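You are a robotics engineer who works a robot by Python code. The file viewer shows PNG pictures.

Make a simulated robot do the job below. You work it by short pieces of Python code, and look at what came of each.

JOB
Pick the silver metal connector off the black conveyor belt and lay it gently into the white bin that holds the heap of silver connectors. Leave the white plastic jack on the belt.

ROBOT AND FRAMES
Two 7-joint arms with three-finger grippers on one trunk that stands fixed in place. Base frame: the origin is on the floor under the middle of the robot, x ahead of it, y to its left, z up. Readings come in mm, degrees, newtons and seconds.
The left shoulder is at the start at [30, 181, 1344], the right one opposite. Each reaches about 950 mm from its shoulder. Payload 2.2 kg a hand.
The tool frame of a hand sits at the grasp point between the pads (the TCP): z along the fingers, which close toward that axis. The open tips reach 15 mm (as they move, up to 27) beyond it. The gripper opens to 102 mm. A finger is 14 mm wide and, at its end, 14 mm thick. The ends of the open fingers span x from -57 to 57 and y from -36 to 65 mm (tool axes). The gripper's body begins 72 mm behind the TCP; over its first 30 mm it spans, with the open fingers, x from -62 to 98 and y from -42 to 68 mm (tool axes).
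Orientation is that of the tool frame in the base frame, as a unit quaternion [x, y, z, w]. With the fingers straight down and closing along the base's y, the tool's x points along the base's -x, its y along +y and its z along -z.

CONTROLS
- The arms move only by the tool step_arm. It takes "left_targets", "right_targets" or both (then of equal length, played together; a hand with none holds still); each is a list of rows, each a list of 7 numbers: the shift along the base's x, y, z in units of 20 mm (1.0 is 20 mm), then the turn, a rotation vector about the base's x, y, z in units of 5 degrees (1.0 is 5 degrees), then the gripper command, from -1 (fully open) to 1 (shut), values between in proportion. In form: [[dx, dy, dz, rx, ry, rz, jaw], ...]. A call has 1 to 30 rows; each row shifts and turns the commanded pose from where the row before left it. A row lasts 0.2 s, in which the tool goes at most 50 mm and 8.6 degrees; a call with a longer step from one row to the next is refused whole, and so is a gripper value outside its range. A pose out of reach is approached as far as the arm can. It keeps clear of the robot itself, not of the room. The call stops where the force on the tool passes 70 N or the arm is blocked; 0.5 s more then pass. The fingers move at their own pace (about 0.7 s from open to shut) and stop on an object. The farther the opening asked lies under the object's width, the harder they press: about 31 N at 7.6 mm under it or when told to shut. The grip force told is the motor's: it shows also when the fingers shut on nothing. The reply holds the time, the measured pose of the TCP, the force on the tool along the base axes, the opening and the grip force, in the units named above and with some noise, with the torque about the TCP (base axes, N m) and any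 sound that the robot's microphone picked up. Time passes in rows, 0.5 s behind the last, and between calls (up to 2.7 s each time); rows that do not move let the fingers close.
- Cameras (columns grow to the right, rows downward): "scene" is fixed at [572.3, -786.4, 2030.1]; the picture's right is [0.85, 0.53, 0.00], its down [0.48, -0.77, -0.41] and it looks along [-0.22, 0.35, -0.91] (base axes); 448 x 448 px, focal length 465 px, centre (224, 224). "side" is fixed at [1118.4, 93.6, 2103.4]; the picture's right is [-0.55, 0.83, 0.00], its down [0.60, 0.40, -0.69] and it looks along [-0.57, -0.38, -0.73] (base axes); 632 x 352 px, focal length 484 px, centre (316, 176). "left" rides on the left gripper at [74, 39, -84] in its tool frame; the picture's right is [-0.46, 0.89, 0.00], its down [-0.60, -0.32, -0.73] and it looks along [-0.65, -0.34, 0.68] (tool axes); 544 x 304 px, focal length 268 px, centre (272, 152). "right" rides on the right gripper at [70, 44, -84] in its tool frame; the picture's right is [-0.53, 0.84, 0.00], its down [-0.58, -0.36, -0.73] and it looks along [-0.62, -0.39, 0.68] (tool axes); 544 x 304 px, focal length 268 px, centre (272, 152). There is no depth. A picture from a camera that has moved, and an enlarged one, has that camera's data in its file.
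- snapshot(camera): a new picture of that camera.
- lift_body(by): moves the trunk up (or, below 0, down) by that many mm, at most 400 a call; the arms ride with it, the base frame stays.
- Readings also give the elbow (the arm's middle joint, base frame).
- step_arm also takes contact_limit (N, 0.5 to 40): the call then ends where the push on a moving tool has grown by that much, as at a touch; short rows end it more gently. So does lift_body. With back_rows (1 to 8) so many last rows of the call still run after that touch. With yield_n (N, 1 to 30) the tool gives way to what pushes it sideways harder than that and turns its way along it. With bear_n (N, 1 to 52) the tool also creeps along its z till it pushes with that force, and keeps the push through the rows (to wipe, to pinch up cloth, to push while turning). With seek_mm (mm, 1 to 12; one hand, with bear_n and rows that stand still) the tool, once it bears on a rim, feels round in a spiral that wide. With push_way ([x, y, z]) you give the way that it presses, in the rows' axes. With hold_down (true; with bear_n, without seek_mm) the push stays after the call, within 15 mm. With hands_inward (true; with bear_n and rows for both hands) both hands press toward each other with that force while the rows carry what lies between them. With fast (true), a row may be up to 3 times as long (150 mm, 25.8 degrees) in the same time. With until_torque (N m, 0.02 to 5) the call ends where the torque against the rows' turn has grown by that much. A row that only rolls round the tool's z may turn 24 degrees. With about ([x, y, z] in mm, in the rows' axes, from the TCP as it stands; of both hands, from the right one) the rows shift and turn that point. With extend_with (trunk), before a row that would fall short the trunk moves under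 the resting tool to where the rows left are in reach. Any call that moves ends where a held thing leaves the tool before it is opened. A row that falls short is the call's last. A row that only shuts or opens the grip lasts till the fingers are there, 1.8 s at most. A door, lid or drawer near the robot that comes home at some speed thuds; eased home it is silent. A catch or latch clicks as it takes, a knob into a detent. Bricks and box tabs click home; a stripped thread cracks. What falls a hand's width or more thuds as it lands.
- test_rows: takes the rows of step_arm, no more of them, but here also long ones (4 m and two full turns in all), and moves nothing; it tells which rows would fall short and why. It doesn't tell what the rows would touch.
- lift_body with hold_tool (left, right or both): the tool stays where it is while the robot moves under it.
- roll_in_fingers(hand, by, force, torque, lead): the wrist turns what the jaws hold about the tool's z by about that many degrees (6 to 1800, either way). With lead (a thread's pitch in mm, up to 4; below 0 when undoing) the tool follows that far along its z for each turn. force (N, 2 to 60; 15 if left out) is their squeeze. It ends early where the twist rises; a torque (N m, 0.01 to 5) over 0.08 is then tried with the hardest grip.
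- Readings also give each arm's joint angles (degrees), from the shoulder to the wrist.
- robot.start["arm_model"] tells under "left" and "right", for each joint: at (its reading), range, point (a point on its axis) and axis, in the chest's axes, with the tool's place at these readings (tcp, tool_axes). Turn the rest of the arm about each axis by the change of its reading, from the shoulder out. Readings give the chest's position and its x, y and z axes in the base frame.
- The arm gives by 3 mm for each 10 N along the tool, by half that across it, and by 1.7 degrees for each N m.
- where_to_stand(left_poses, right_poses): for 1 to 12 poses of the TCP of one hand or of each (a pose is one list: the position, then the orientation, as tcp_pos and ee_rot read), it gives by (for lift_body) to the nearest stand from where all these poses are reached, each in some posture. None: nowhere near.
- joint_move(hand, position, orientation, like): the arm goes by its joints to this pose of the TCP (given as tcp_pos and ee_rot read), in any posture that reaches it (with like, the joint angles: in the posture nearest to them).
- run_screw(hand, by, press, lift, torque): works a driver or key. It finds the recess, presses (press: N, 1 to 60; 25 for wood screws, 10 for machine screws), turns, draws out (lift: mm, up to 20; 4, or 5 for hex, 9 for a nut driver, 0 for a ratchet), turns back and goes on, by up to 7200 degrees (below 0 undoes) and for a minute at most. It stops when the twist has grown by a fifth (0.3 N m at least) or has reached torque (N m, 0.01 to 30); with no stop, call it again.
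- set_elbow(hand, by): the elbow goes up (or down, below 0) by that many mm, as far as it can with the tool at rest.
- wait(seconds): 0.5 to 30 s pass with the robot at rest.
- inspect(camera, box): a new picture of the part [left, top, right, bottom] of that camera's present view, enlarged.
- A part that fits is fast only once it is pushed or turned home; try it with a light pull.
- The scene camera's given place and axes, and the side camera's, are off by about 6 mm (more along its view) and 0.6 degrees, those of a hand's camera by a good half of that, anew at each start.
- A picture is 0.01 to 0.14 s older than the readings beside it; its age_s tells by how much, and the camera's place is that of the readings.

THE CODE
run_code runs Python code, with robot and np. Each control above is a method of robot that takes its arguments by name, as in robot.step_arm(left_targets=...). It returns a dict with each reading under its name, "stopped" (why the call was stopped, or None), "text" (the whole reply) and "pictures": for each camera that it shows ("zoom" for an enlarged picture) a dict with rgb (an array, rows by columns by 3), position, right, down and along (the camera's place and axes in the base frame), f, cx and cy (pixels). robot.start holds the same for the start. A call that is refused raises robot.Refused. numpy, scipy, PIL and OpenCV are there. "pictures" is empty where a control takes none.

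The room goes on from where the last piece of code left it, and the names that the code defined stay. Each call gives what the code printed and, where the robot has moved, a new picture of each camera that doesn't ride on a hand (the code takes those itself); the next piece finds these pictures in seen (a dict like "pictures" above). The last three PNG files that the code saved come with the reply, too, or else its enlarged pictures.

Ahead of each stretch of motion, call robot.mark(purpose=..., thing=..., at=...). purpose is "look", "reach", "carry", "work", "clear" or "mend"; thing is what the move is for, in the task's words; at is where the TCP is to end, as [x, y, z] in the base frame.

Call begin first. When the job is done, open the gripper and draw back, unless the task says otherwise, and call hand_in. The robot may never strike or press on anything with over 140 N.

Request:
begin()

```text
The code runs in /workdir/runs/start0.
time_s: 0.0
left_tcp_pos: [545.3, -45.1, 1277.2]
left_ee_rot: [0.001, 1.0, 0.0, -0.002]
left_wrist_force: [0.4, 0.6, 1.3]
left_torque: [0.05, 0.01, -0.02]
left_opening: 100.1
left_grasp_force: 0.1
left_joint angles: [-27.6, 39.8, 4.0, 82.8, -19.7, 64.3, 37.9]
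left_elbow: [276.5, 150.1, 1623.9]
right_tcp_pos: [355.8, -400.7, 1316.7]
right_ee_rot: [0.001, 1.0, 0.001, -0.001]
right_wrist_force: [-0.4, 0.0, 0.1]
right_torque: [0.0, -0.01, 0.01]
right_opening: 99.7
right_grasp_force: 0.0
right_joint angles: [22.6, -15.4, 23.5, 103.6, -21.0, 61.8, -13.6]
right_elbow: [44.5, -310.3, 1681.5]
trunk travel left (down, up): [-428.0, 112.0]
chest position: [3.8, -2.5, 1343.1]
chest axes: [[1.0, -0.0004, -0.0026], [0.0004, 1.0, 0.0014], [0.0026, -0.0014, 1.0]]
at 0 s; pictures: scene, side
```

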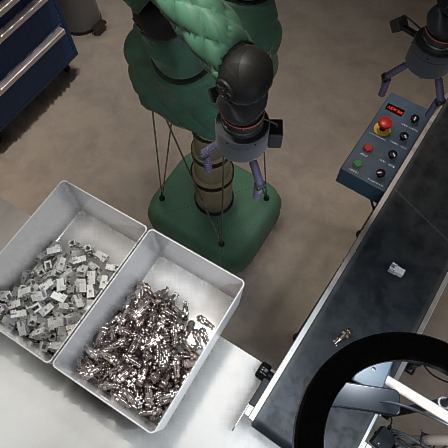

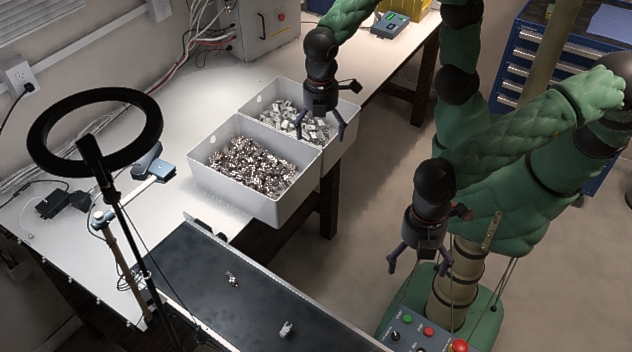

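```python
from PIL import Image
import cv2
print(robot.start.keys())
for k,v in robot.start['pictures'].items():
    print(k,{a:b for a,b in v.items() if a!='rgb'})
def save(p,name,s=1):
    im=Image.fromarray(np.asarray(p['rgb']).astype(np.uint8))
    if s!=1: im=im.resize((int(im.width*s),int(im.height*s)),Image.LANCZOS)
    im.save(name)
z1=robot.inspect(camera='scene',box=[310,305,374,369])
z2=robot.inspect(camera='side',box=[200,250,264,310])
for z in (z1,z2):
    print(z['text']); print({a:(b if a!='rgb' else b.shape) for a,b in z['pictures']['zoom'].items()})
save(z1['pictures']['zoom'],'z1.png');save(z2['pictures']['zoom'],'z2.png')
l=robot.snapshot(camera='left'); save(l['pictures']['left'],'l.png',2)
```

```text
dict_keys(['stopped', 'text', 'time_s', 'left_tcp_pos', 'left_ee_rot', 'left_wrist_force', 'left_torque', 'left_opening', 'left_grasp_force', 'left_joint angles', 'left_elbow', 'right_tcp_pos', 'right_ee_rot', 'right_wrist_force', 'right_torque', 'right_opening', 'right_grasp_force', 'right_joint angles', 'right_elbow', 'trunk travel left (down, up)', 'chest position', 'chest axes', 'pictures', 'arm_model'])
scene {'position': array([ 572.3, -786.4, 2030.1]), 'right': array([0.8484, 0.5293, 0.    ]), 'down': array([ 0.4819, -0.7724, -0.4138]), 'along': array([-0.219 ,  0.351 , -0.9104]), 'f': 465.2, 'cx': 224.0, 'cy': 224.0, 'age_s': 0.028}
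right {'position': array([ 287.2, -356.8, 1401.8]), 'right': array([0.5354, 0.8446, 0.0014]), 'down': array([ 0.5766, -0.3667,  0.7302]), 'along': array([ 0.6172, -0.3901, -0.6832]), 'f': 268.2, 'cx': 272.0, 'cy': 152.0, 'age_s': 0.027}
left {'position': array([ 472.3,   -6.6, 1361.3]), 'right': array([4.666e-01, 8.844e-01, 6.000e-04]), 'down': array([ 0.6037, -0.3191,  0.7305]), 'along': array([ 0.6463, -0.3405, -0.6828]), 'f': 268.2, 'cx': 272.0, 'cy': 152.0, 'age_s': 0.034}
side {'position': array([1118.4,   93.6, 2103.4]), 'right': array([-0.5526,  0.8334,  0.    ]), 'down': array([ 0.605 ,  0.4011, -0.6878]), 'along': array([-0.5733, -0.3801, -0.7259]), 'f': 483.6, 'cx': 316.0, 'cy': 176.0, 'age_s': 0.02}
7.00 times; it has an f, cx and cy of its own
{'position': array([ 572.3, -786.4, 2030.1]), 'right': array([0.8484, 0.5293, 0.    ]), 'down': array([ 0.4819, -0.7724, -0.4138]), 'along': array([-0.219 ,  0.351 , -0.9104]), 'f': 3256.3, 'cx': -602.0, 'cy': -567.0, 'age_s': 0.028, 'rgb': (448, 448, 3)}
5.87 times; it has an f, cx and cy of its own
{'position': array([1118.4,   93.6, 2103.4]), 'right': array([-0.5526,  0.8334,  0.    ]), 'down': array([ 0.605 ,  0.4011, -0.6878]), 'along': array([-0.5733, -0.3801, -0.7259]), 'f': 2836.9, 'cx': 808.8, 'cy': -434.1, 'age_s': 0.02, 'rgb': (352, 632, 3)}
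at 0 s; pictures: z1.png, z2.png, l.png
```

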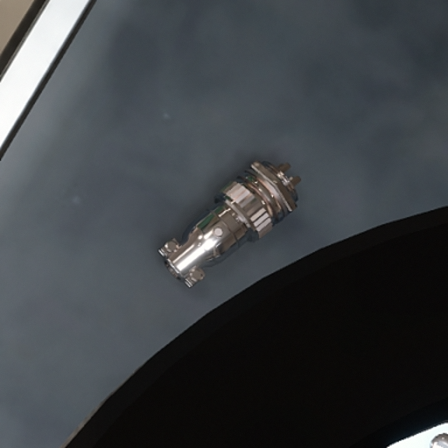

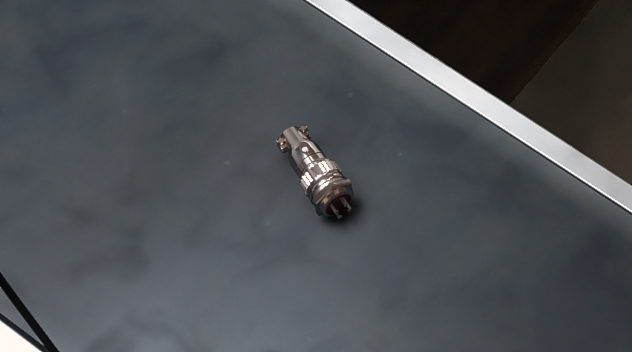

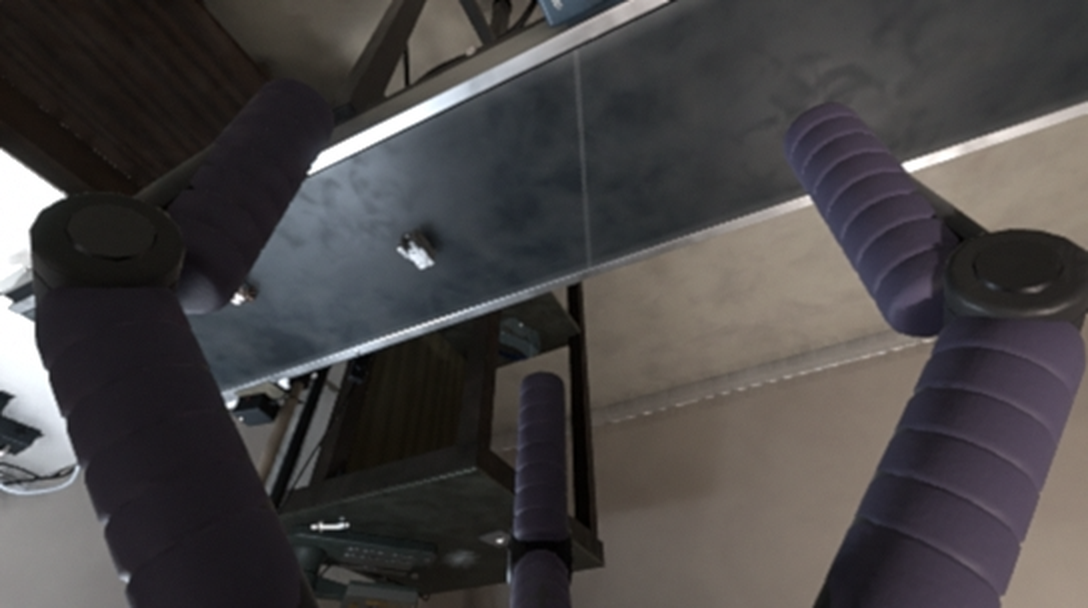

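```python
def ray(p,u,v):
    d=p['along']+p['right']*(u-p['cx'])/p['f']+p['down']*(v-p['cy'])/p['f']
    return np.array(p['position'],float),d/np.linalg.norm(d)
def tri(*obs):
    A=np.zeros((3,3));b=np.zeros(3);R=[]
    for p,u,v in obs:
        o,d=ray(p,u,v);M=np.eye(3)-np.outer(d,d);A+=M;b+=M@o;R.append((o,M))
    x=np.linalg.solve(A,b)
    return x.round(1),[round(float(np.linalg.norm(M@(x-o))),1) for o,M in R]
def atz(p,u,v,z):
    o,d=ray(p,u,v);return (o+d*(z-o[2])/d[2]).round(1)
def proj(p,x):
    d=np.array(x,float)-p['position'];w=d@p['along']
    return np.array([p['cx']+p['f']*(d@p['right'])/w,p['cy']+p['f']*(d@p['down'])/w])
Z1=z1['pictures']['zoom'];Z2=z2['pictures']['zoom']
print('screw',tri((Z1,218,232),(Z2,304,150)))
print('tail',tri((Z1,175,270),(Z2,290,132)))
print('head',tri((Z1,283,180),(Z2,339,205)))
S=robot.start['pictures']['scene'];D=robot.start['pictures']['side'];L=l['pictures']['left']
print('jack',tri((S,397,270),(D,286,329),(L,208,125)))
print('jack',tri((S,397,270),(D,286,329)))
r=robot.snapshot(camera='right'); R0=r['pictures']['right'];save(R0,'r.png',2)
save(robot.snapshot(camera='scene')['pictures']['scene'],'s.png',2.5)
save(robot.snapshot(camera='side')['pictures']['side'],'d.png',2.5)
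```

```text
screw (array([ 679.6, -480. ,  996.6]), [9.6, 9.6])
tail (array([ 673.6, -495.5,  989.6]), [10.2, 10.2])
head (array([ 690.3, -452.1,  990. ]), [10.0, 10.0])
jack (array([ 716.1, -267.8,  985.8]), [14.4, 8.9, 7.1])
jack (array([ 720.3, -268.7,  997.9]), [10.3, 10.3])
at 0 s; pictures: r.png, s.png, d.png
```

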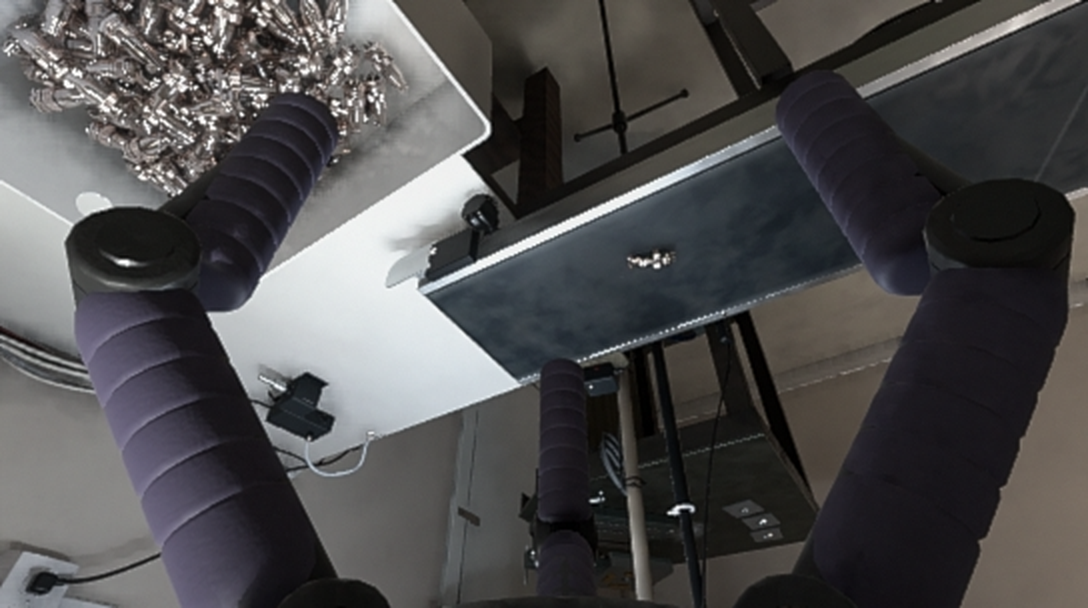

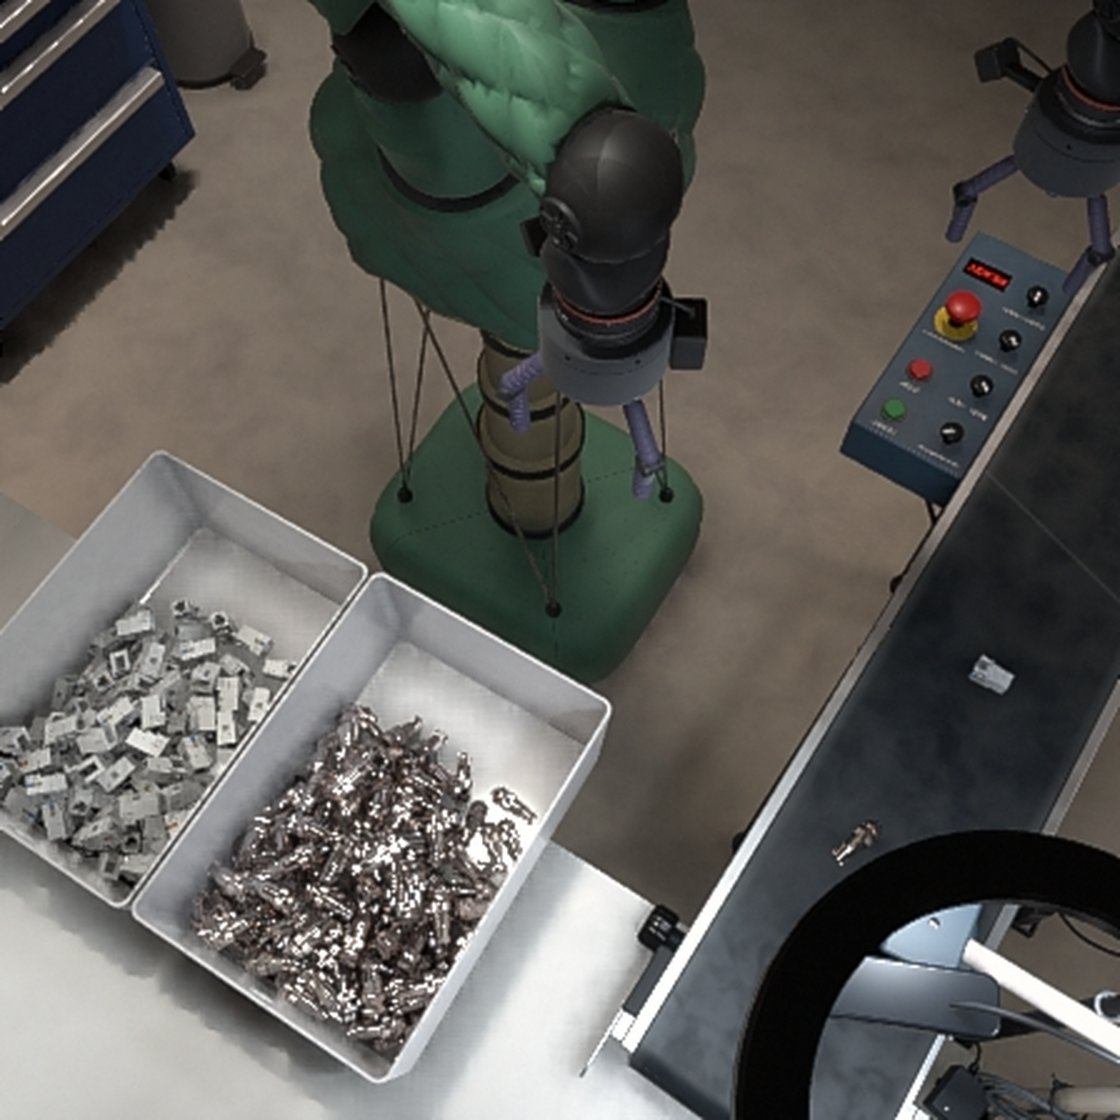

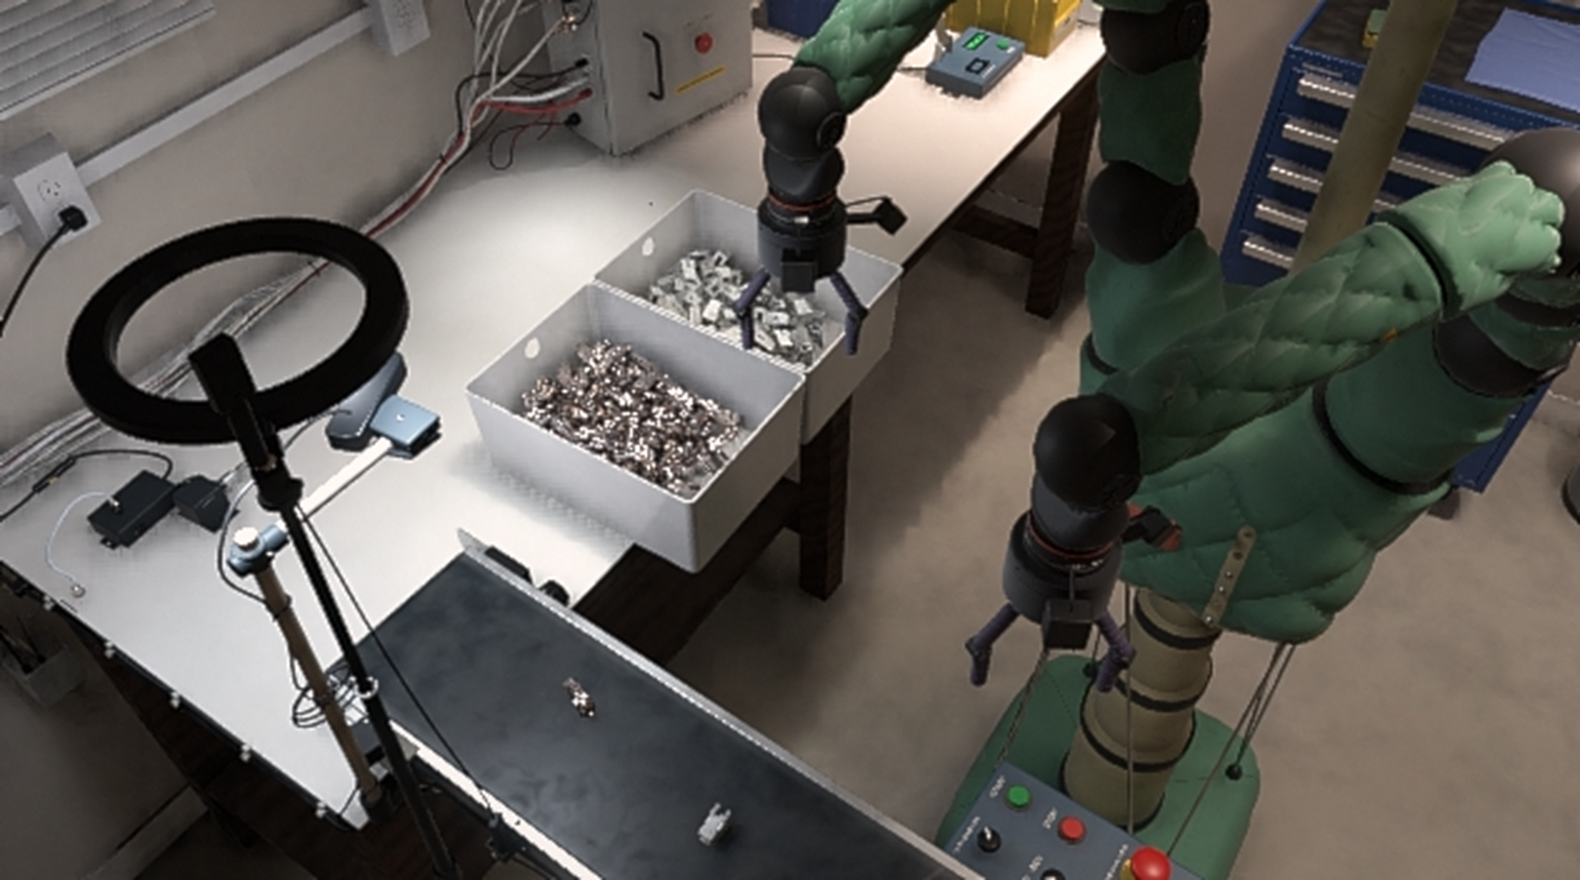

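```python
def zoom(cam,box,name=None,s=1):
    p=robot.inspect(camera=cam,box=box)['pictures']['zoom']
    if name: save(p,name,s)
    return p
Z3=zoom('right',[280,104,370,155],'z3.png',2)
Z4=zoom('scene',[280,320,448,448],'z4.png',2)
Z5=zoom('side',[20,80,220,250],'z5.png',2)
```

```text
at 0 s; pictures: z3.png, z4.png, z5.png
```

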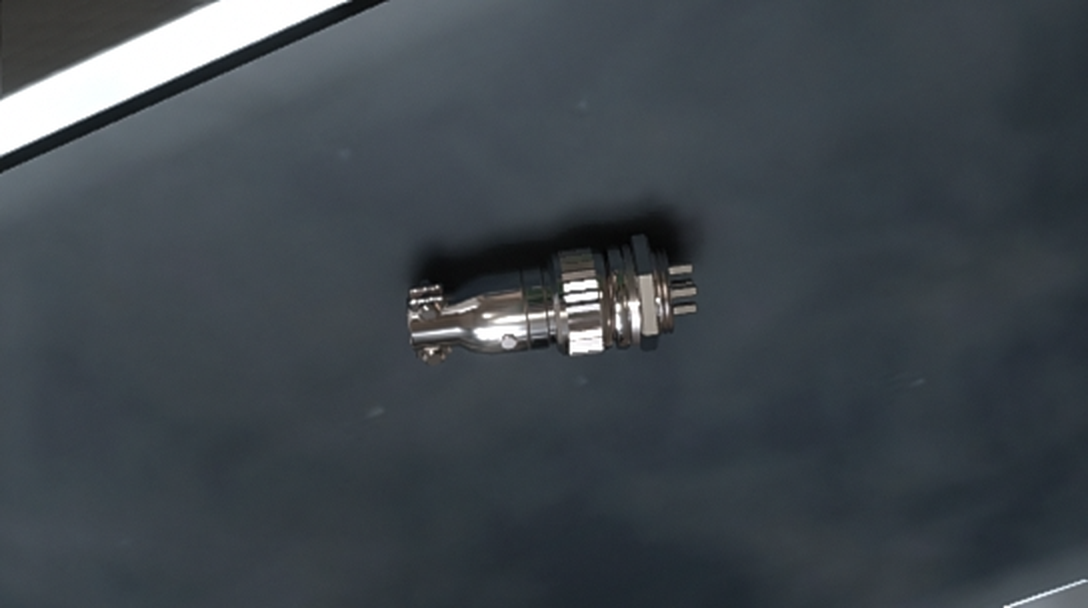

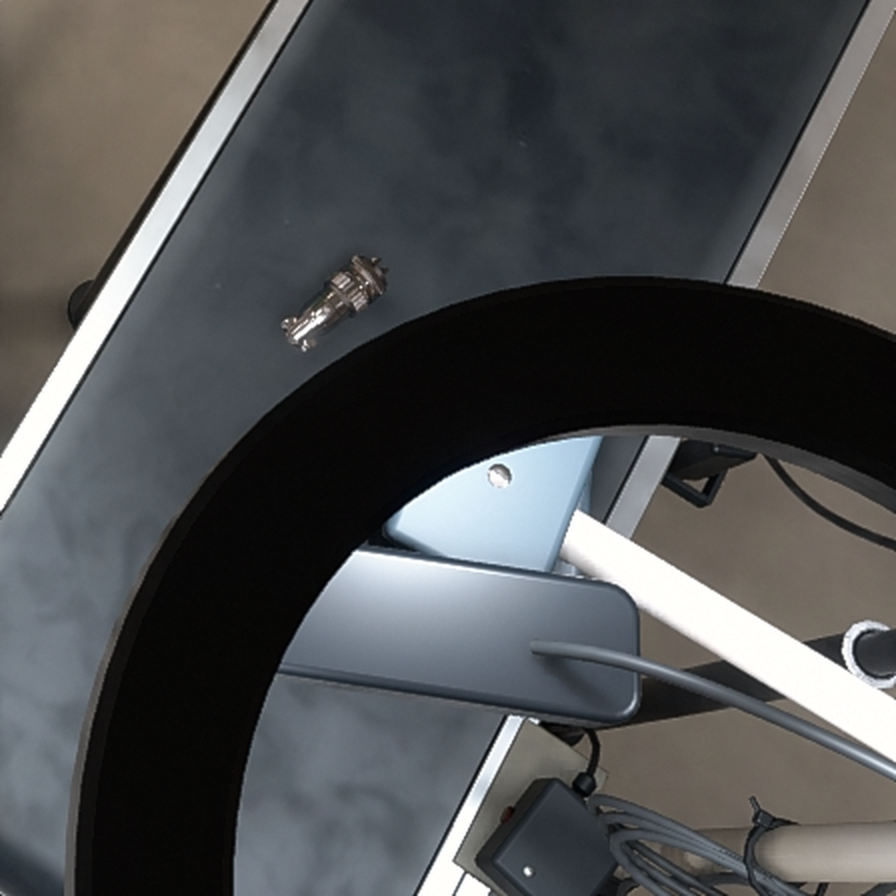

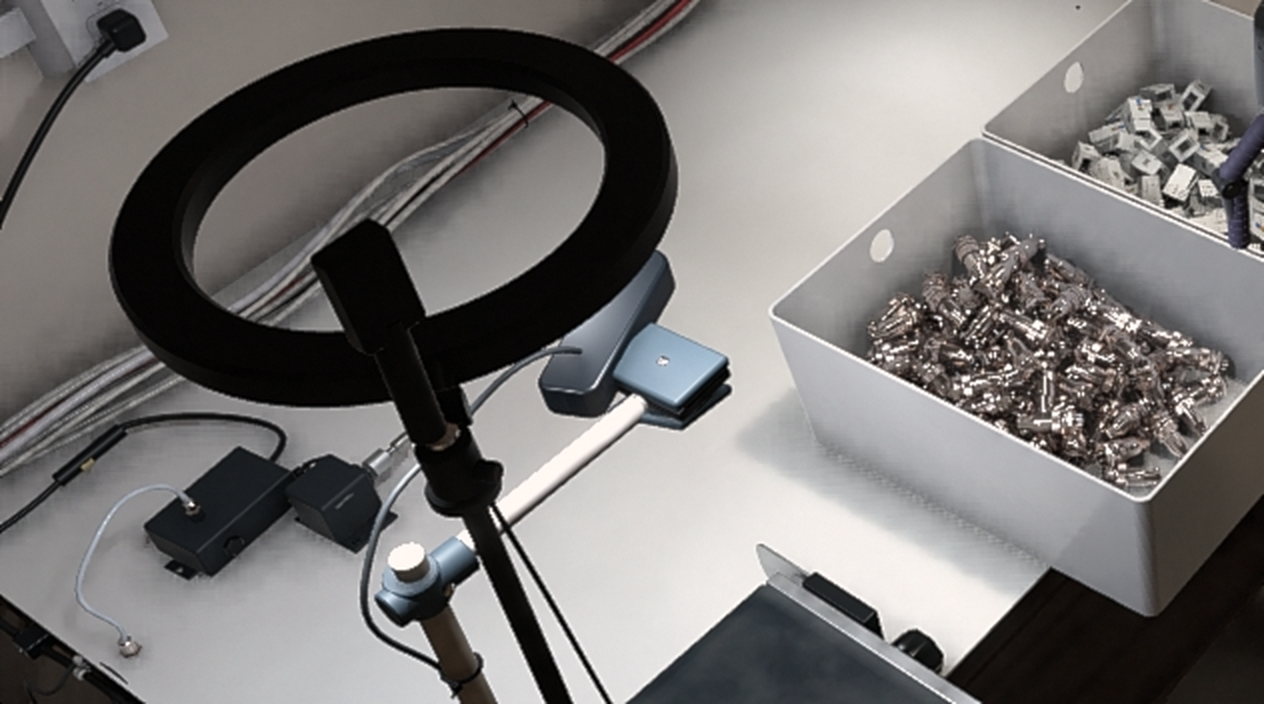

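```python
print('screw',tri((Z1,218,232),(Z2,304,150),(Z3,254.5,170.5)))
print('screw',tri((Z1,218,232),(Z3,254.5,170.5)),tri((Z2,304,150),(Z3,254.5,170.5)))
print('spot',tri((Z1,166,115),(Z2,402,154),(Z3,291.5,52.5)))
print('spot',tri((Z1,75,200),(Z2,352,94),(Z3,172,77)))
print('clamp screw',tri((Z4,250,238),(Z5,331.5,180.5)))
print('cable',tri((Z4,267,324),(Z5,290,175.5)))
J1=zoom('scene',[365,238,429,302],'j1.png',2)
J2=zoom('side',[250,305,322,350],'j2.png',2)
J3=zoom('left',[105,100,235,170],'j3.png',2)
```

```text
screw (array([ 676.9, -478.6,  985. ]), [12.5, 9.5, 6.6])
screw (array([ 690. , -477.8,  964.8]), [1.9, 1.9]) (array([ 668.2, -475.7,  988.7]), [3.2, 3.2])
spot (array([ 647.3, -448.5,  969.1]), [12.8, 9.6, 6.2])
spot (array([ 635. , -488.6,  968.6]), [12.6, 9.6, 6.2])
clamp screw (array([ 698.5, -599.9, 1354.3]), [8.0, 8.0])
cable (array([ 721.3, -635.5, 1361.5]), [8.4, 8.4])
at 0 s; pictures: j1.png, j2.png, j3.png
```

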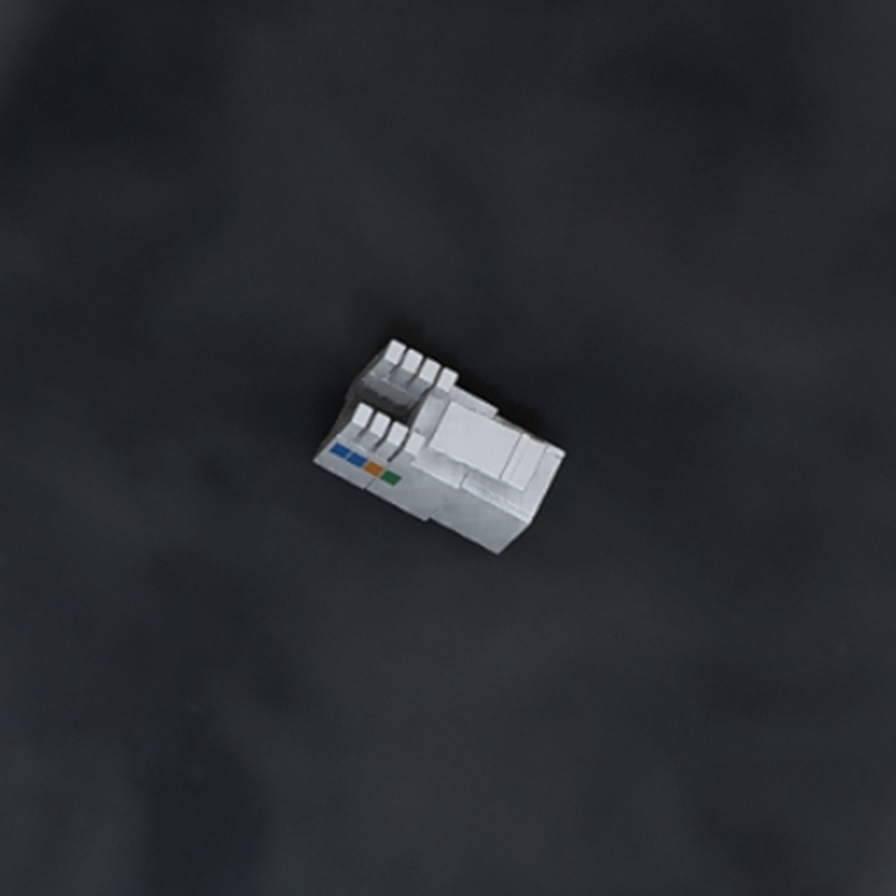

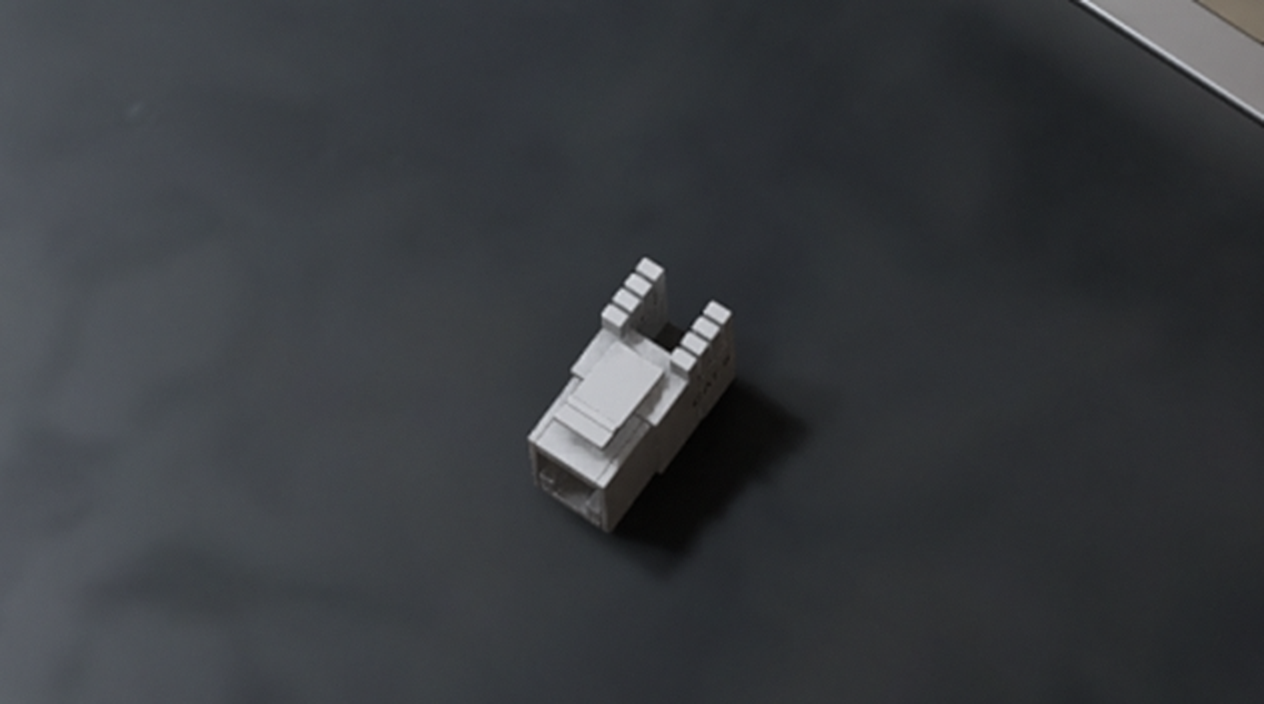

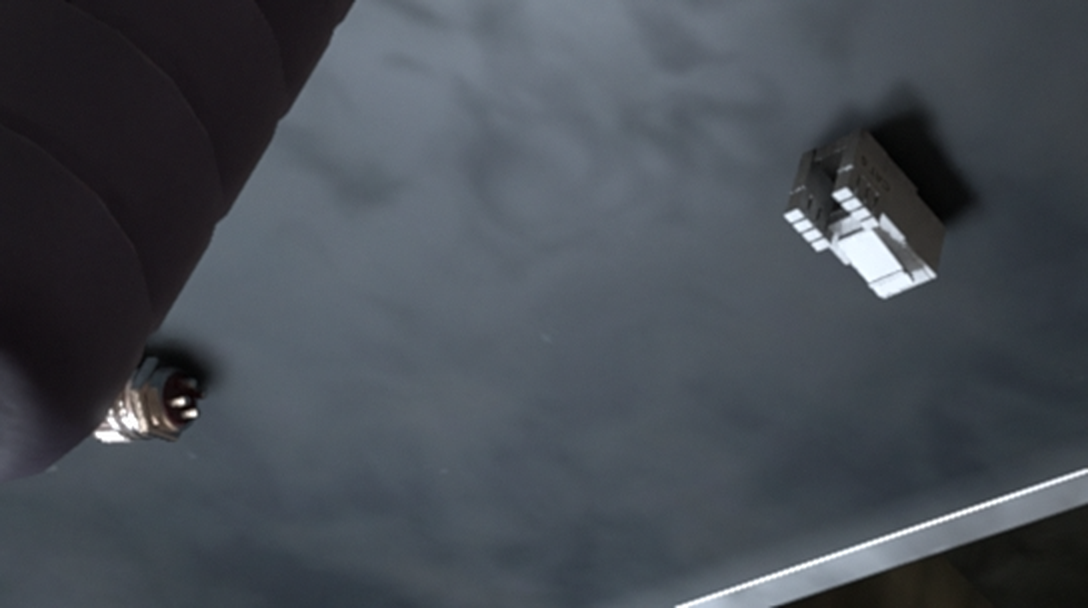

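```python
B1=zoom('scene',[40,220,260,440],'b1.png',2.5)
B2=zoom('side',[160,105,380,228],'b2.png',2)
B3=zoom('right',[0,0,300,168],'b3.png',2.5)
```

```text
at 0 s; pictures: b1.png, b2.png, b3.png
```

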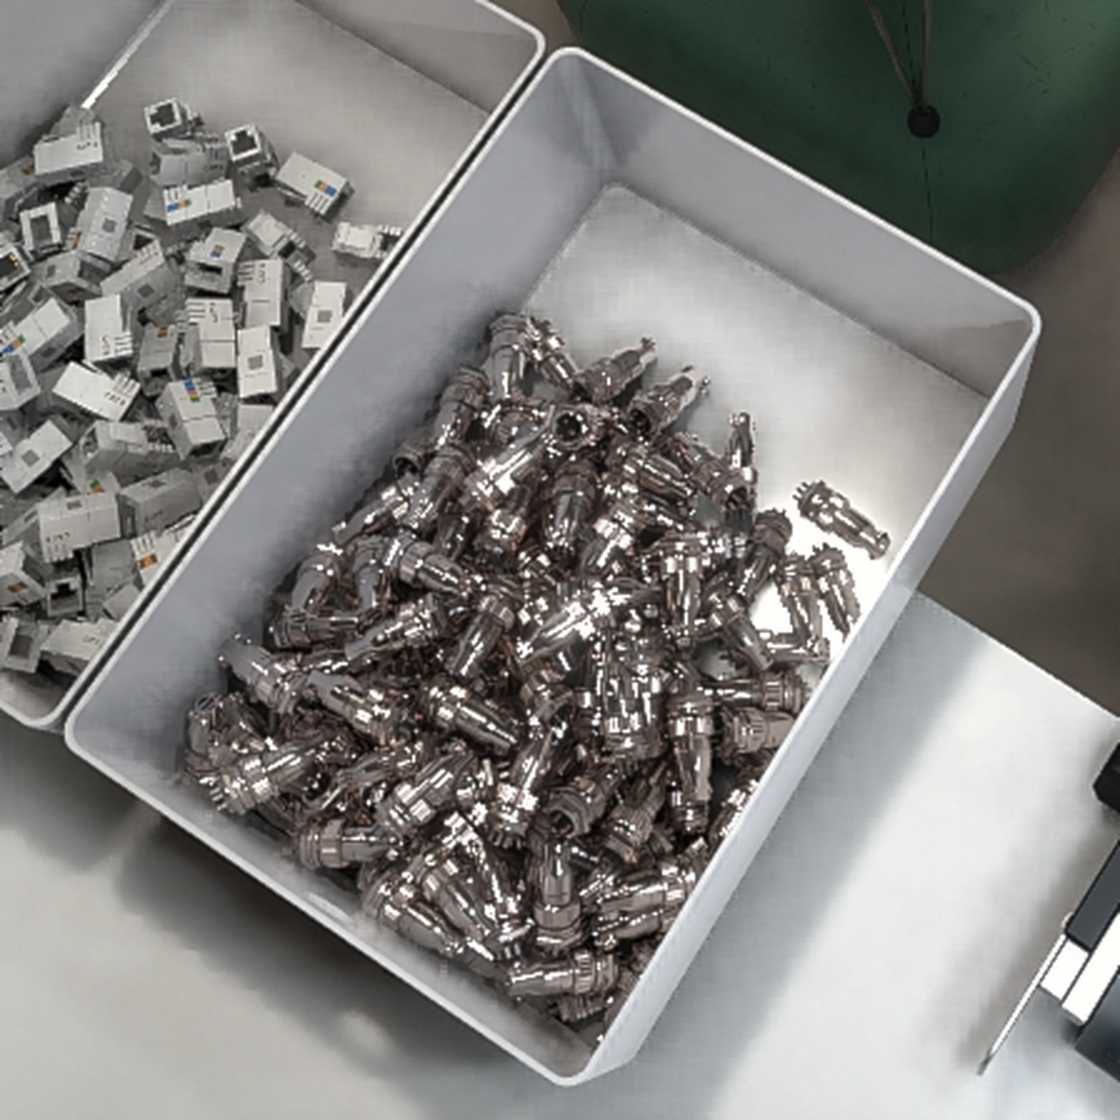

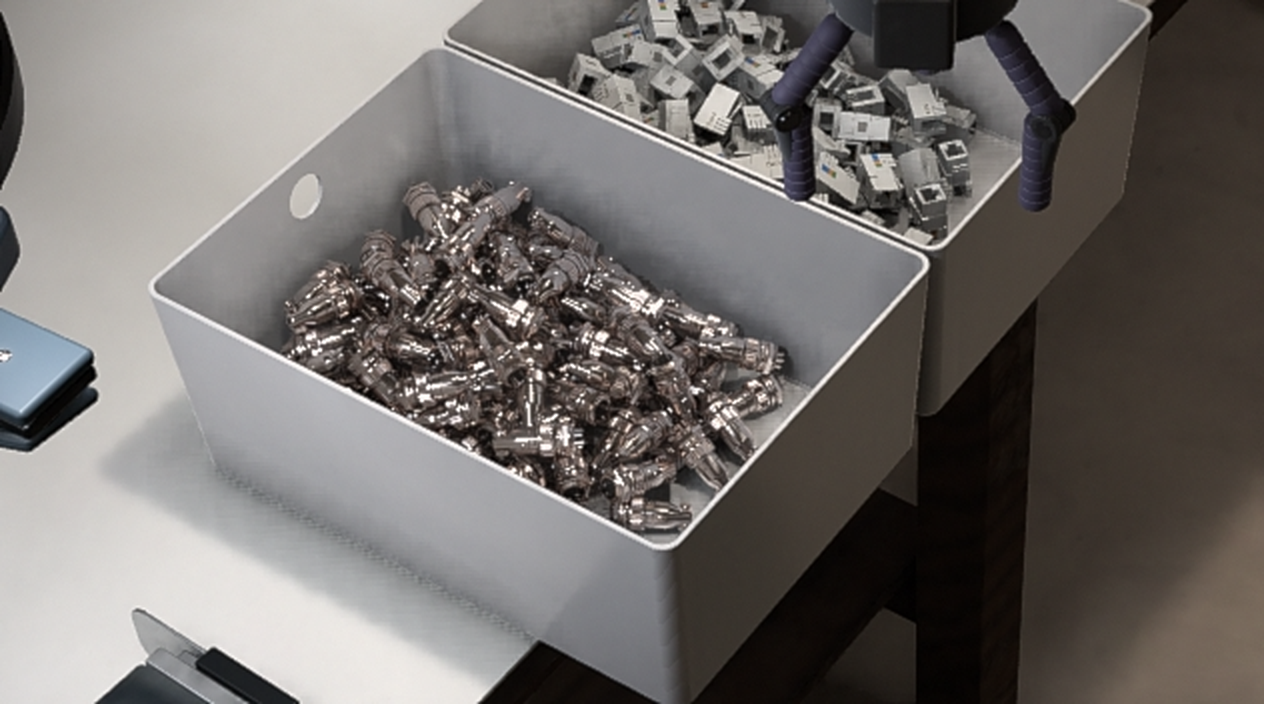

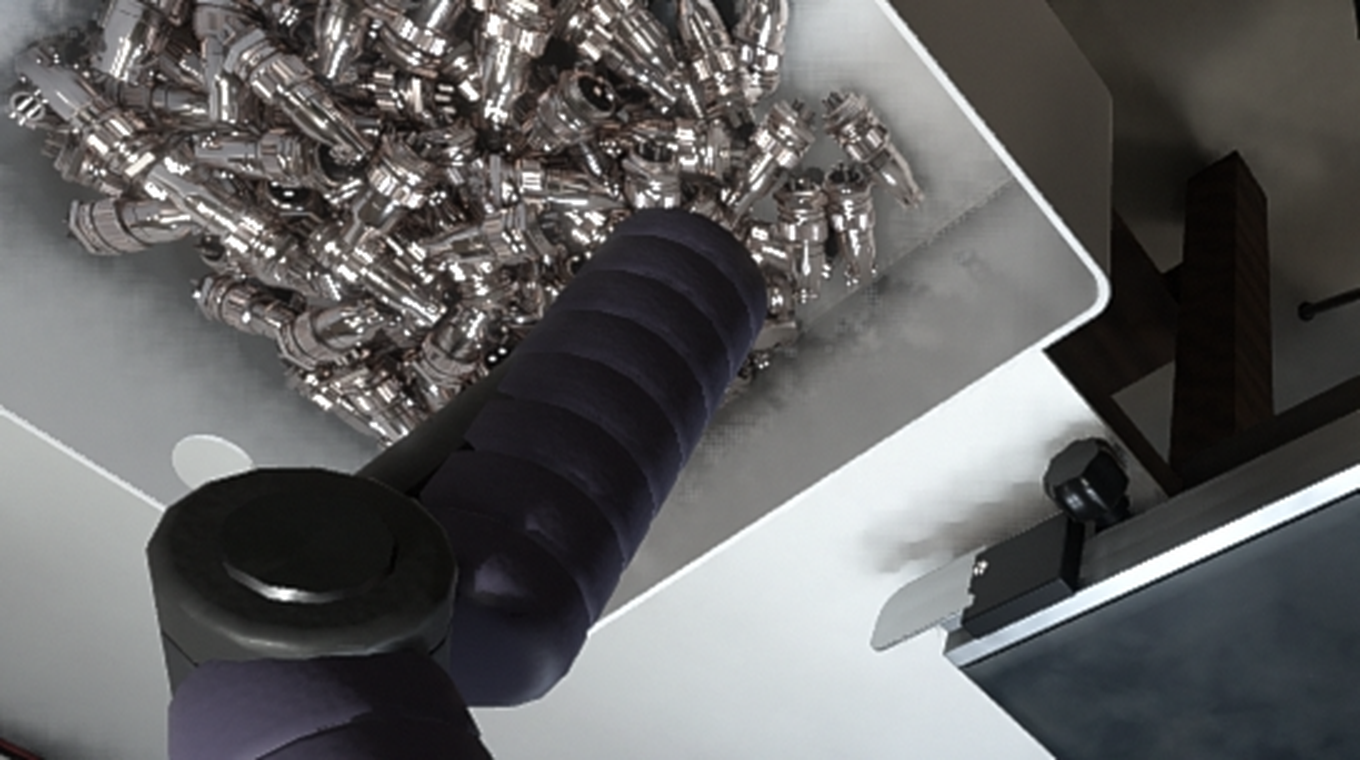

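```python
from scipy.optimize import least_squares
from scipy.spatial.transform import Rotation as Rot
def o(cam,p,u,v,s=1,sig=0.3): return (cam,p,u/s,v/s,sig)
F={
'screw':[o('scene',Z1,218,232),o('side',Z2,304,150),o('right',Z3,509,341,2)],
'spot1':[o('scene',Z1,166,115),o('side',Z2,402,154),o('right',Z3,583,105,2)],
'spot2':[o('scene',Z1,75,200),o('side',Z2,352,94),o('right',Z3,344,154,2)],
'spot3':[o('side',Z2,227,162),o('right',Z3,375,412,2)],
'pins':[o('scene',Z1,291,174,1,.6),o('side',Z2,342,210,1,.5),o('right',Z3,696,290,2,.4),o('left',J3,188,400,2,.5)],
'jackA':[o('scene',J1,363,416,2),o('side',J2,650,268,2),o('left',J3,794,216,2)],
'jackB':[o('scene',J1,394,351,2),o('side',J2,717,311,2),o('left',J3,843,195,2)],
'jackC':[o('scene',J1,564,453,2),o('side',J2,605,487,2),o('left',J3,935,276,2)],
'clamp':[o('scene',Z4,499,476,2),o('side',Z5,663,361,2)],
'binNR':[o('scene',B1,1036,315,2.5,1),o('side',B2,668,547,2,1),o('right',B3,1104,295,2.5,2)],
'binNL':[o('scene',B1,563,51,2.5,1),o('side',B2,927,260,2,1)],
'binFL':[o('scene',B1,69,738,2.5,1),o('side',B2,436,49,2,1)],
'binFR':[o('scene',B1,574,1081,2.5,1),o('side',B2,152,288,2,1)],
'green':[o('scene',S,894,408,2.5,.7),o('side',D,1019,795,2.5,.7)],
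'red':[o('scene',S,919,368,2.5,.7),o('side',D,1072,827,2.5,.7)],
'lone':[o('scene',B1,840,518,2.5,1),o('side',B2,652,515,2,1),o('right',B3,876,148,2.5,1.5)],
}
cams=['scene','side','left','right']
f0={'scene':465.2,'side':483.6,'left':268.2,'right':268.2}
def corr(p,c):
    M=np.array([p['right'],p['down'],p['along']]).T
    M2=M@Rot.from_rotvec(np.radians(c[3:])).as_matrix()
    q=dict(p);q['position']=p['position']+M@c[:3];q['right'],q['down'],q['along']=M2.T
    return q
def bundle(F):
    names=list(F)
    x0=np.concatenate([np.zeros(24)]+[tri(*[(p,u,v) for _,p,u,v,_ in F[n]])[0] for n in names])
    sg=np.array([4,4,7,.4,.4,.4]*2+[2.3,2.3,3.5,.22,.22,.22]*2)
    def res(x):
        r=list(x[:24]/sg)
        for i,n in enumerate(names):
            X=x[24+3*i:27+3*i]
            for cam,p,u,v,s in F[n]:
                k=cams.index(cam)
                r+=list((proj(corr(p,x[6*k:6*k+6]),X)-[u,v])*f0[cam]/p['f']/s)
        return np.array(r)
    s=least_squares(res,x0)
    cov=np.linalg.inv(s.jac.T@s.jac);sd=np.sqrt(np.diag(cov))
    C={c:s.x[6*k:6*k+6] for k,c in enumerate(cams)}
    P={n:s.x[24+3*i:27+3*i] for i,n in enumerate(names)}
    print('cost',s.cost,'max',np.abs(s.fun).max())
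    for c in cams: print(c,C[c].round(2))
    for i,n in enumerate(names): print(n,P[n].round(1),sd[24+3*i:27+3*i].round(1))
    return C,P
C,P=bundle(F)
cs=lambda p:corr(p,C['scene']);cd=lambda p:corr(p,C['side']);cr=lambda p:corr(p,C['right'])
print('tail',tri((cs(Z1),177,269),(cd(Z2),290,134),(cr(Z3),409/2,324/2)))
print('knurl',tri((cs(Z1),249,208),(cd(Z2),320,178),(cr(Z3),582/2,302/2)))
# ring
Sr=[(100,680),(200,480),(400,325),(620,277),(850,320),(72,850)]
for z in (1500,1550,1600,1650):
    print(z,[atz(cs(Z4),u/2,v/2,z)[:2].tolist() for u,v in Sr])
    print('  ',[atz(cd(Z5),u/2,v/2,z)[:2].tolist() for u,v in [(110,255),(200,115),(470,28),(670,150),(600,255),(280,375)]])
```

```text
cost 65.53809249702923 max 6.643167452517447
scene [-1.17 -1.52  7.77  0.43 -0.4   0.34]
side [ 0.82  0.19 -0.91 -0.36 -0.15 -0.07]
left [ 1.5  -0.01  3.82  0.03  0.25  0.06]
right [-1.81  1.23 -2.6  -0.08 -0.17 -0.05]
screw [ 674.2 -478.3  980.8] [3.1 2.8 4. ]
spot1 [ 644.7 -448.2  964.6] [3.  2.7 4.2]
spot2 [ 632.2 -488.3  964.4] [3.  2.8 4.2]
spot3 [ 692.7 -512.5  964.2] [3.2 3.  4.2]
pins [ 686.1 -446.9  975.4] [3.1 2.8 4. ]
jackA [ 700.5 -271.1  988.3] [3.1 2.4 4.1]
jackB [ 700.5 -257.8  988.5] [3.1 2.4 4.1]
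jackC [ 732.2 -257.3  984. ] [3.2 2.4 4.1]
clamp [ 694.8 -599.5 1344.1] [2.7 2.6 2.9]
binNR [ 433.2 -499.1 1042.2] [2.9 3.2 5.3]
binNL [ 186.3 -504.  1041.5] [4.2 3.7 7. ]
binFL [ 190.2 -855.  1033.9] [4.7 5.2 8.5]
binFR [ 438.  -850.1 1035.9] [3.6 4.7 7.4]
green [511.5 -31.8 962.4] [3.4 2.9 5.8]
red [513.4  27.6 963.5] [3.5 3.  5.9]
lone [ 378.8 -587.8  930.5] [2.9 3.8 6.5]
tail (array([ 668.5, -493.7,  972.7]), [0.7, 0.1, 0.7])
knurl (array([ 679.3, -465.1,  974.7]), [0.9, 1.0, 0.9])
1500 [[615.4, -718.3], [614.8, -674.2], [636.0, -624.7], [670.8, -591.5], [714.9, -574.7], [625.1, -748.0]]
   [[871.0, -709.3], [788.0, -761.2], [670.5, -708.5], [682.3, -555.7], [750.7, -528.5], [876.1, -584.3]]
1550 [[610.9, -724.5], [610.4, -684.6], [629.6, -639.8], [661.1, -609.8], [700.9, -594.6], [619.7, -751.3]]
   [[891.5, -642.8], [815.4, -690.4], [707.6, -642.0], [718.4, -501.9], [781.1, -476.9], [896.2, -528.0]]
1600 [[606.5, -730.7], [606.0, -695.0], [623.2, -654.9], [651.4, -628.1], [687.0, -614.5], [614.3, -754.7]]
   [[912.0, -576.2], [842.7, -619.5], [744.7, -575.5], [754.5, -448.0], [811.6, -425.3], [916.3, -471.8]]
1650 [[602.0, -736.9], [601.7, -705.4], [616.8, -670.0], [641.6, -646.4], [673.0, -634.4], [609.0, -758.0]]
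   [[932.5, -509.6], [870.1, -548.6], [781.8, -509.0], [790.7, -394.2], [842.1, -373.7], [936.3, -415.6]]
at 0 s; pictures: none, as the robot has not moved
```

```python
F['lone']=[F['lone'][0],F['lone'][2]]
C,P=bundle(F)
print('tail',tri((cs(Z1),177,269),(cd(Z2),290,134),(cr(Z3),409/2,324/2)))
print('knurl',tri((cs(Z1),249,208),(cd(Z2),320,178),(cr(Z3),582/2,302/2)))
# ring fit: outer silhouettes
obs=[(cs(Z4),u/2,v/2) for u,v in Sr]+[(cd(Z5),u/2,v/2) for u,v in [(110,262),(200,122),(470,38),(675,170),(600,275),(280,390)]]
def rr(x): return [np.linalg.norm((lambda o,d:o+d*(x[2]-o[2])/d[2])(*ray(p,u,v))[:2]-x[:2])-x[3] for p,u,v in obs]
s=least_squares(rr,[740,-700,1480,130]);print('ring',s.x.round(),s.fun.round())
print('clamp top',[atz(cd(Z5),u/2,v/2,P['clamp'][2]).tolist() for u,v in [(652,323),(727,357),(677,407),(615,376)]])
print('cam top',[atz(cd(Z5),u/2,v/2,P['clamp'][2]+5).tolist() for u,v in [(665,255),(600,390),(540,378)]])
print('post',atz(cd(Z5),408/2,560/2,P['clamp'][2]+10))
print('dims',np.linalg.norm(P['screw']-cr(Z3)['position'])/Z3['f']/2*np.array([290,108,80,116]))
print(robot.start['arm_model']['right'])
```

```text
cost 6.039560267574647 max 1.3515248967557005
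scene [-1.57 -1.79  9.46  0.48 -0.45  0.08]
side [ 0.41  0.33 -4.01 -0.17 -0.02 -0.08]
left [ 0.94 -0.15  2.12  0.02  0.16 -0.01]
right [-1.33  1.25 -0.9  -0.12 -0.14  0.04]
screw [ 671.8 -477.2  985. ] [3.1 2.8 4. ]
spot1 [ 642.3 -447.3  969. ] [3.  2.7 4.2]
spot2 [ 630.  -487.2  968.8] [3.  2.8 4.2]
spot3 [ 689.8 -511.   968.6] [3.2 3.  4.1]
pins [ 683.6 -446.   979.1] [3.1 2.8 3.9]
jackA [ 697.6 -270.3  991.4] [3.1 2.4 4. ]
jackB [ 697.6 -257.1  991.7] [3.1 2.4 4.1]
jackC [ 729.1 -256.5  987.1] [3.2 2.4 4.1]
clamp [ 692.6 -598.7 1347.7] [2.7 2.6 2.9]
binNR [ 431.9 -498.2 1046.5] [2.9 3.2 5.3]
binNL [ 185.1 -504.2 1045.1] [4.2 3.7 7. ]
binFL [ 192.1 -853.4 1040.7] [4.7 5.2 8.4]
binFR [ 438.3 -847.8 1043.2] [3.6 4.7 7.3]
green [507.8 -31.  963.7] [3.4 2.9 5.8]
red [509.5  28.6 964.4] [3.5 3.  5.9]
lone [ 386.  -592.2  909.9] [3.1 3.9 7.5]
tail (array([ 666. , -492.5,  977.1]), [0.8, 0.3, 0.7])
knurl (array([ 676.7, -464.1,  979. ]), [1.0, 0.9, 0.9])
ring [ 747. -687. 1460.  131.] [ 1.  1.  1.  1.  1.  1.  0.  1. -4.  2. -5.  1.]
clamp top [[675.6, -624.8, 1347.7], [671.7, -572.7, 1347.7], [712.3, -568.1, 1347.7], [714.5, -611.6, 1347.7]]
cam top [[636.6, -653.7, 1352.7], [728.5, -605.8, 1352.7], [739.8, -638.4, 1352.7]]
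post [ 859.9 -592.9 1357.7]
dims [52.69592208 19.62468822 14.53680609 21.07836883]
{'at': [22.58, -15.36, 23.54, 103.64, -21.03, 61.79, -13.59], 'range': [[-129.0, 129.0], [-84.0, 118.0], [-26.0, 95.0], [2.0, 147.0], [-164.0, 164.0], [-115.0, 115.0], [-172.0, 172.0]], 'point': [[26.9, -122.2, -155.8], [26.5, -179.4, 1.7], [-19.7, -223.2, 177.7], [39.2, -307.8, 338.5], [147.1, -348.0, 318.0], [348.8, -396.9, 207.8], [349.1, -397.0, 137.8]], 'axis': [[0.0024, 0.3416, -0.9398], [0.3832, 0.8678, 0.3164], [0.3832, 0.8678, 0.3164], [0.3832, 0.8678, 0.3164], [0.8584, -0.2081, -0.4689], [0.2353, 0.9719, -0.0005], [0.0041, -0.0016, -1.0]], 'slides': [False, False, False, False, False, False, False], 'tcp': [349.8, -397.3, -20.7], 'tool_axes': [[-1.0, 0.0004, -0.0041], [0.0004, 1.0, -0.0016], [0.0041, -0.0016, -1.0]]}
at 0 s; pictures: none, as the robot has not moved
```

```python
def topview(p,z,x0,x1,y0,y1,s=3,name=None,grid=50):
    xs=np.arange(x0,x1,1/s);ys=np.arange(y1,y0,-1/s)
    X,Y=np.meshgrid(xs,ys);d=np.stack([X,Y,np.full_like(X,z)],-1)-p['position']
    w=d@p['along'];u=p['cx']+p['f']*(d@p['right'])/w-.5;v=p['cy']+p['f']*(d@p['down'])/w-.5
    im=cv2.remap(np.asarray(p['rgb']).astype(np.uint8),u.astype(np.float32),v.astype(np.float32),cv2.INTER_CUBIC)
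    for x in range(int(np.ceil(x0/grid))*grid,x1,grid):
        cv2.line(im,(int((x-x0)*s),0),(int((x-x0)*s),im.shape[0]),(0,255,0),1);cv2.putText(im,str(x),(int((x-x0)*s)+2,14),0,.5,(255,0,0),1)
    for y in range(int(np.ceil(y0/grid))*grid,y1,grid):
        cv2.line(im,(0,int((y1-y)*s)),(im.shape[1],int((y1-y)*s)),(0,255,0),1);cv2.putText(im,str(y),(2,int((y1-y)*s)-2),0,.5,(255,0,0),1)
    if name: Image.fromarray(im).save(name)
    return im
topview(cs(B1),903,160,470,-870,-470,2.5,'t.png')
G1=zoom('side',[270,20,380,150],'g1.png',2)
G2=zoom('scene',[180,80,310,210],'g2.png',2)
print('table corner',tri((cs(B1),918/2.5,592/2.5),(cd(B2),540/2,641/2)))
print('bin bottom FR',tri((cs(B1),636/2.5,1055/2.5),(cd(B2),213/2,466/2)))
q=(Rot.from_euler('z',9.3,degrees=True)*Rot.from_quat([0,1,0,0])).as_quat()
print(robot.test_rows(right_targets=[[(670-355.8)/20,(-466+400.7)/20,(1060-1316.7)/20,0,0,9.3/5,0],[0,0,-63/20,0,0,0,0],[0,0,110/20,0,0,0,0],[-360/20,-140/20,0,0,0,0,0],[0,0,-180/20,0,0,0,0]])['text'])
```

```text
table corner (array([ 432.1, -599.7,  897.7]), [1.5, 1.5])
bin bottom FR (array([ 437.7, -835. ,  905. ]), [1.1, 1.1])
every row is in reach
at 0 s; pictures: scene, side, t.png, g1.png, g2.png
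```

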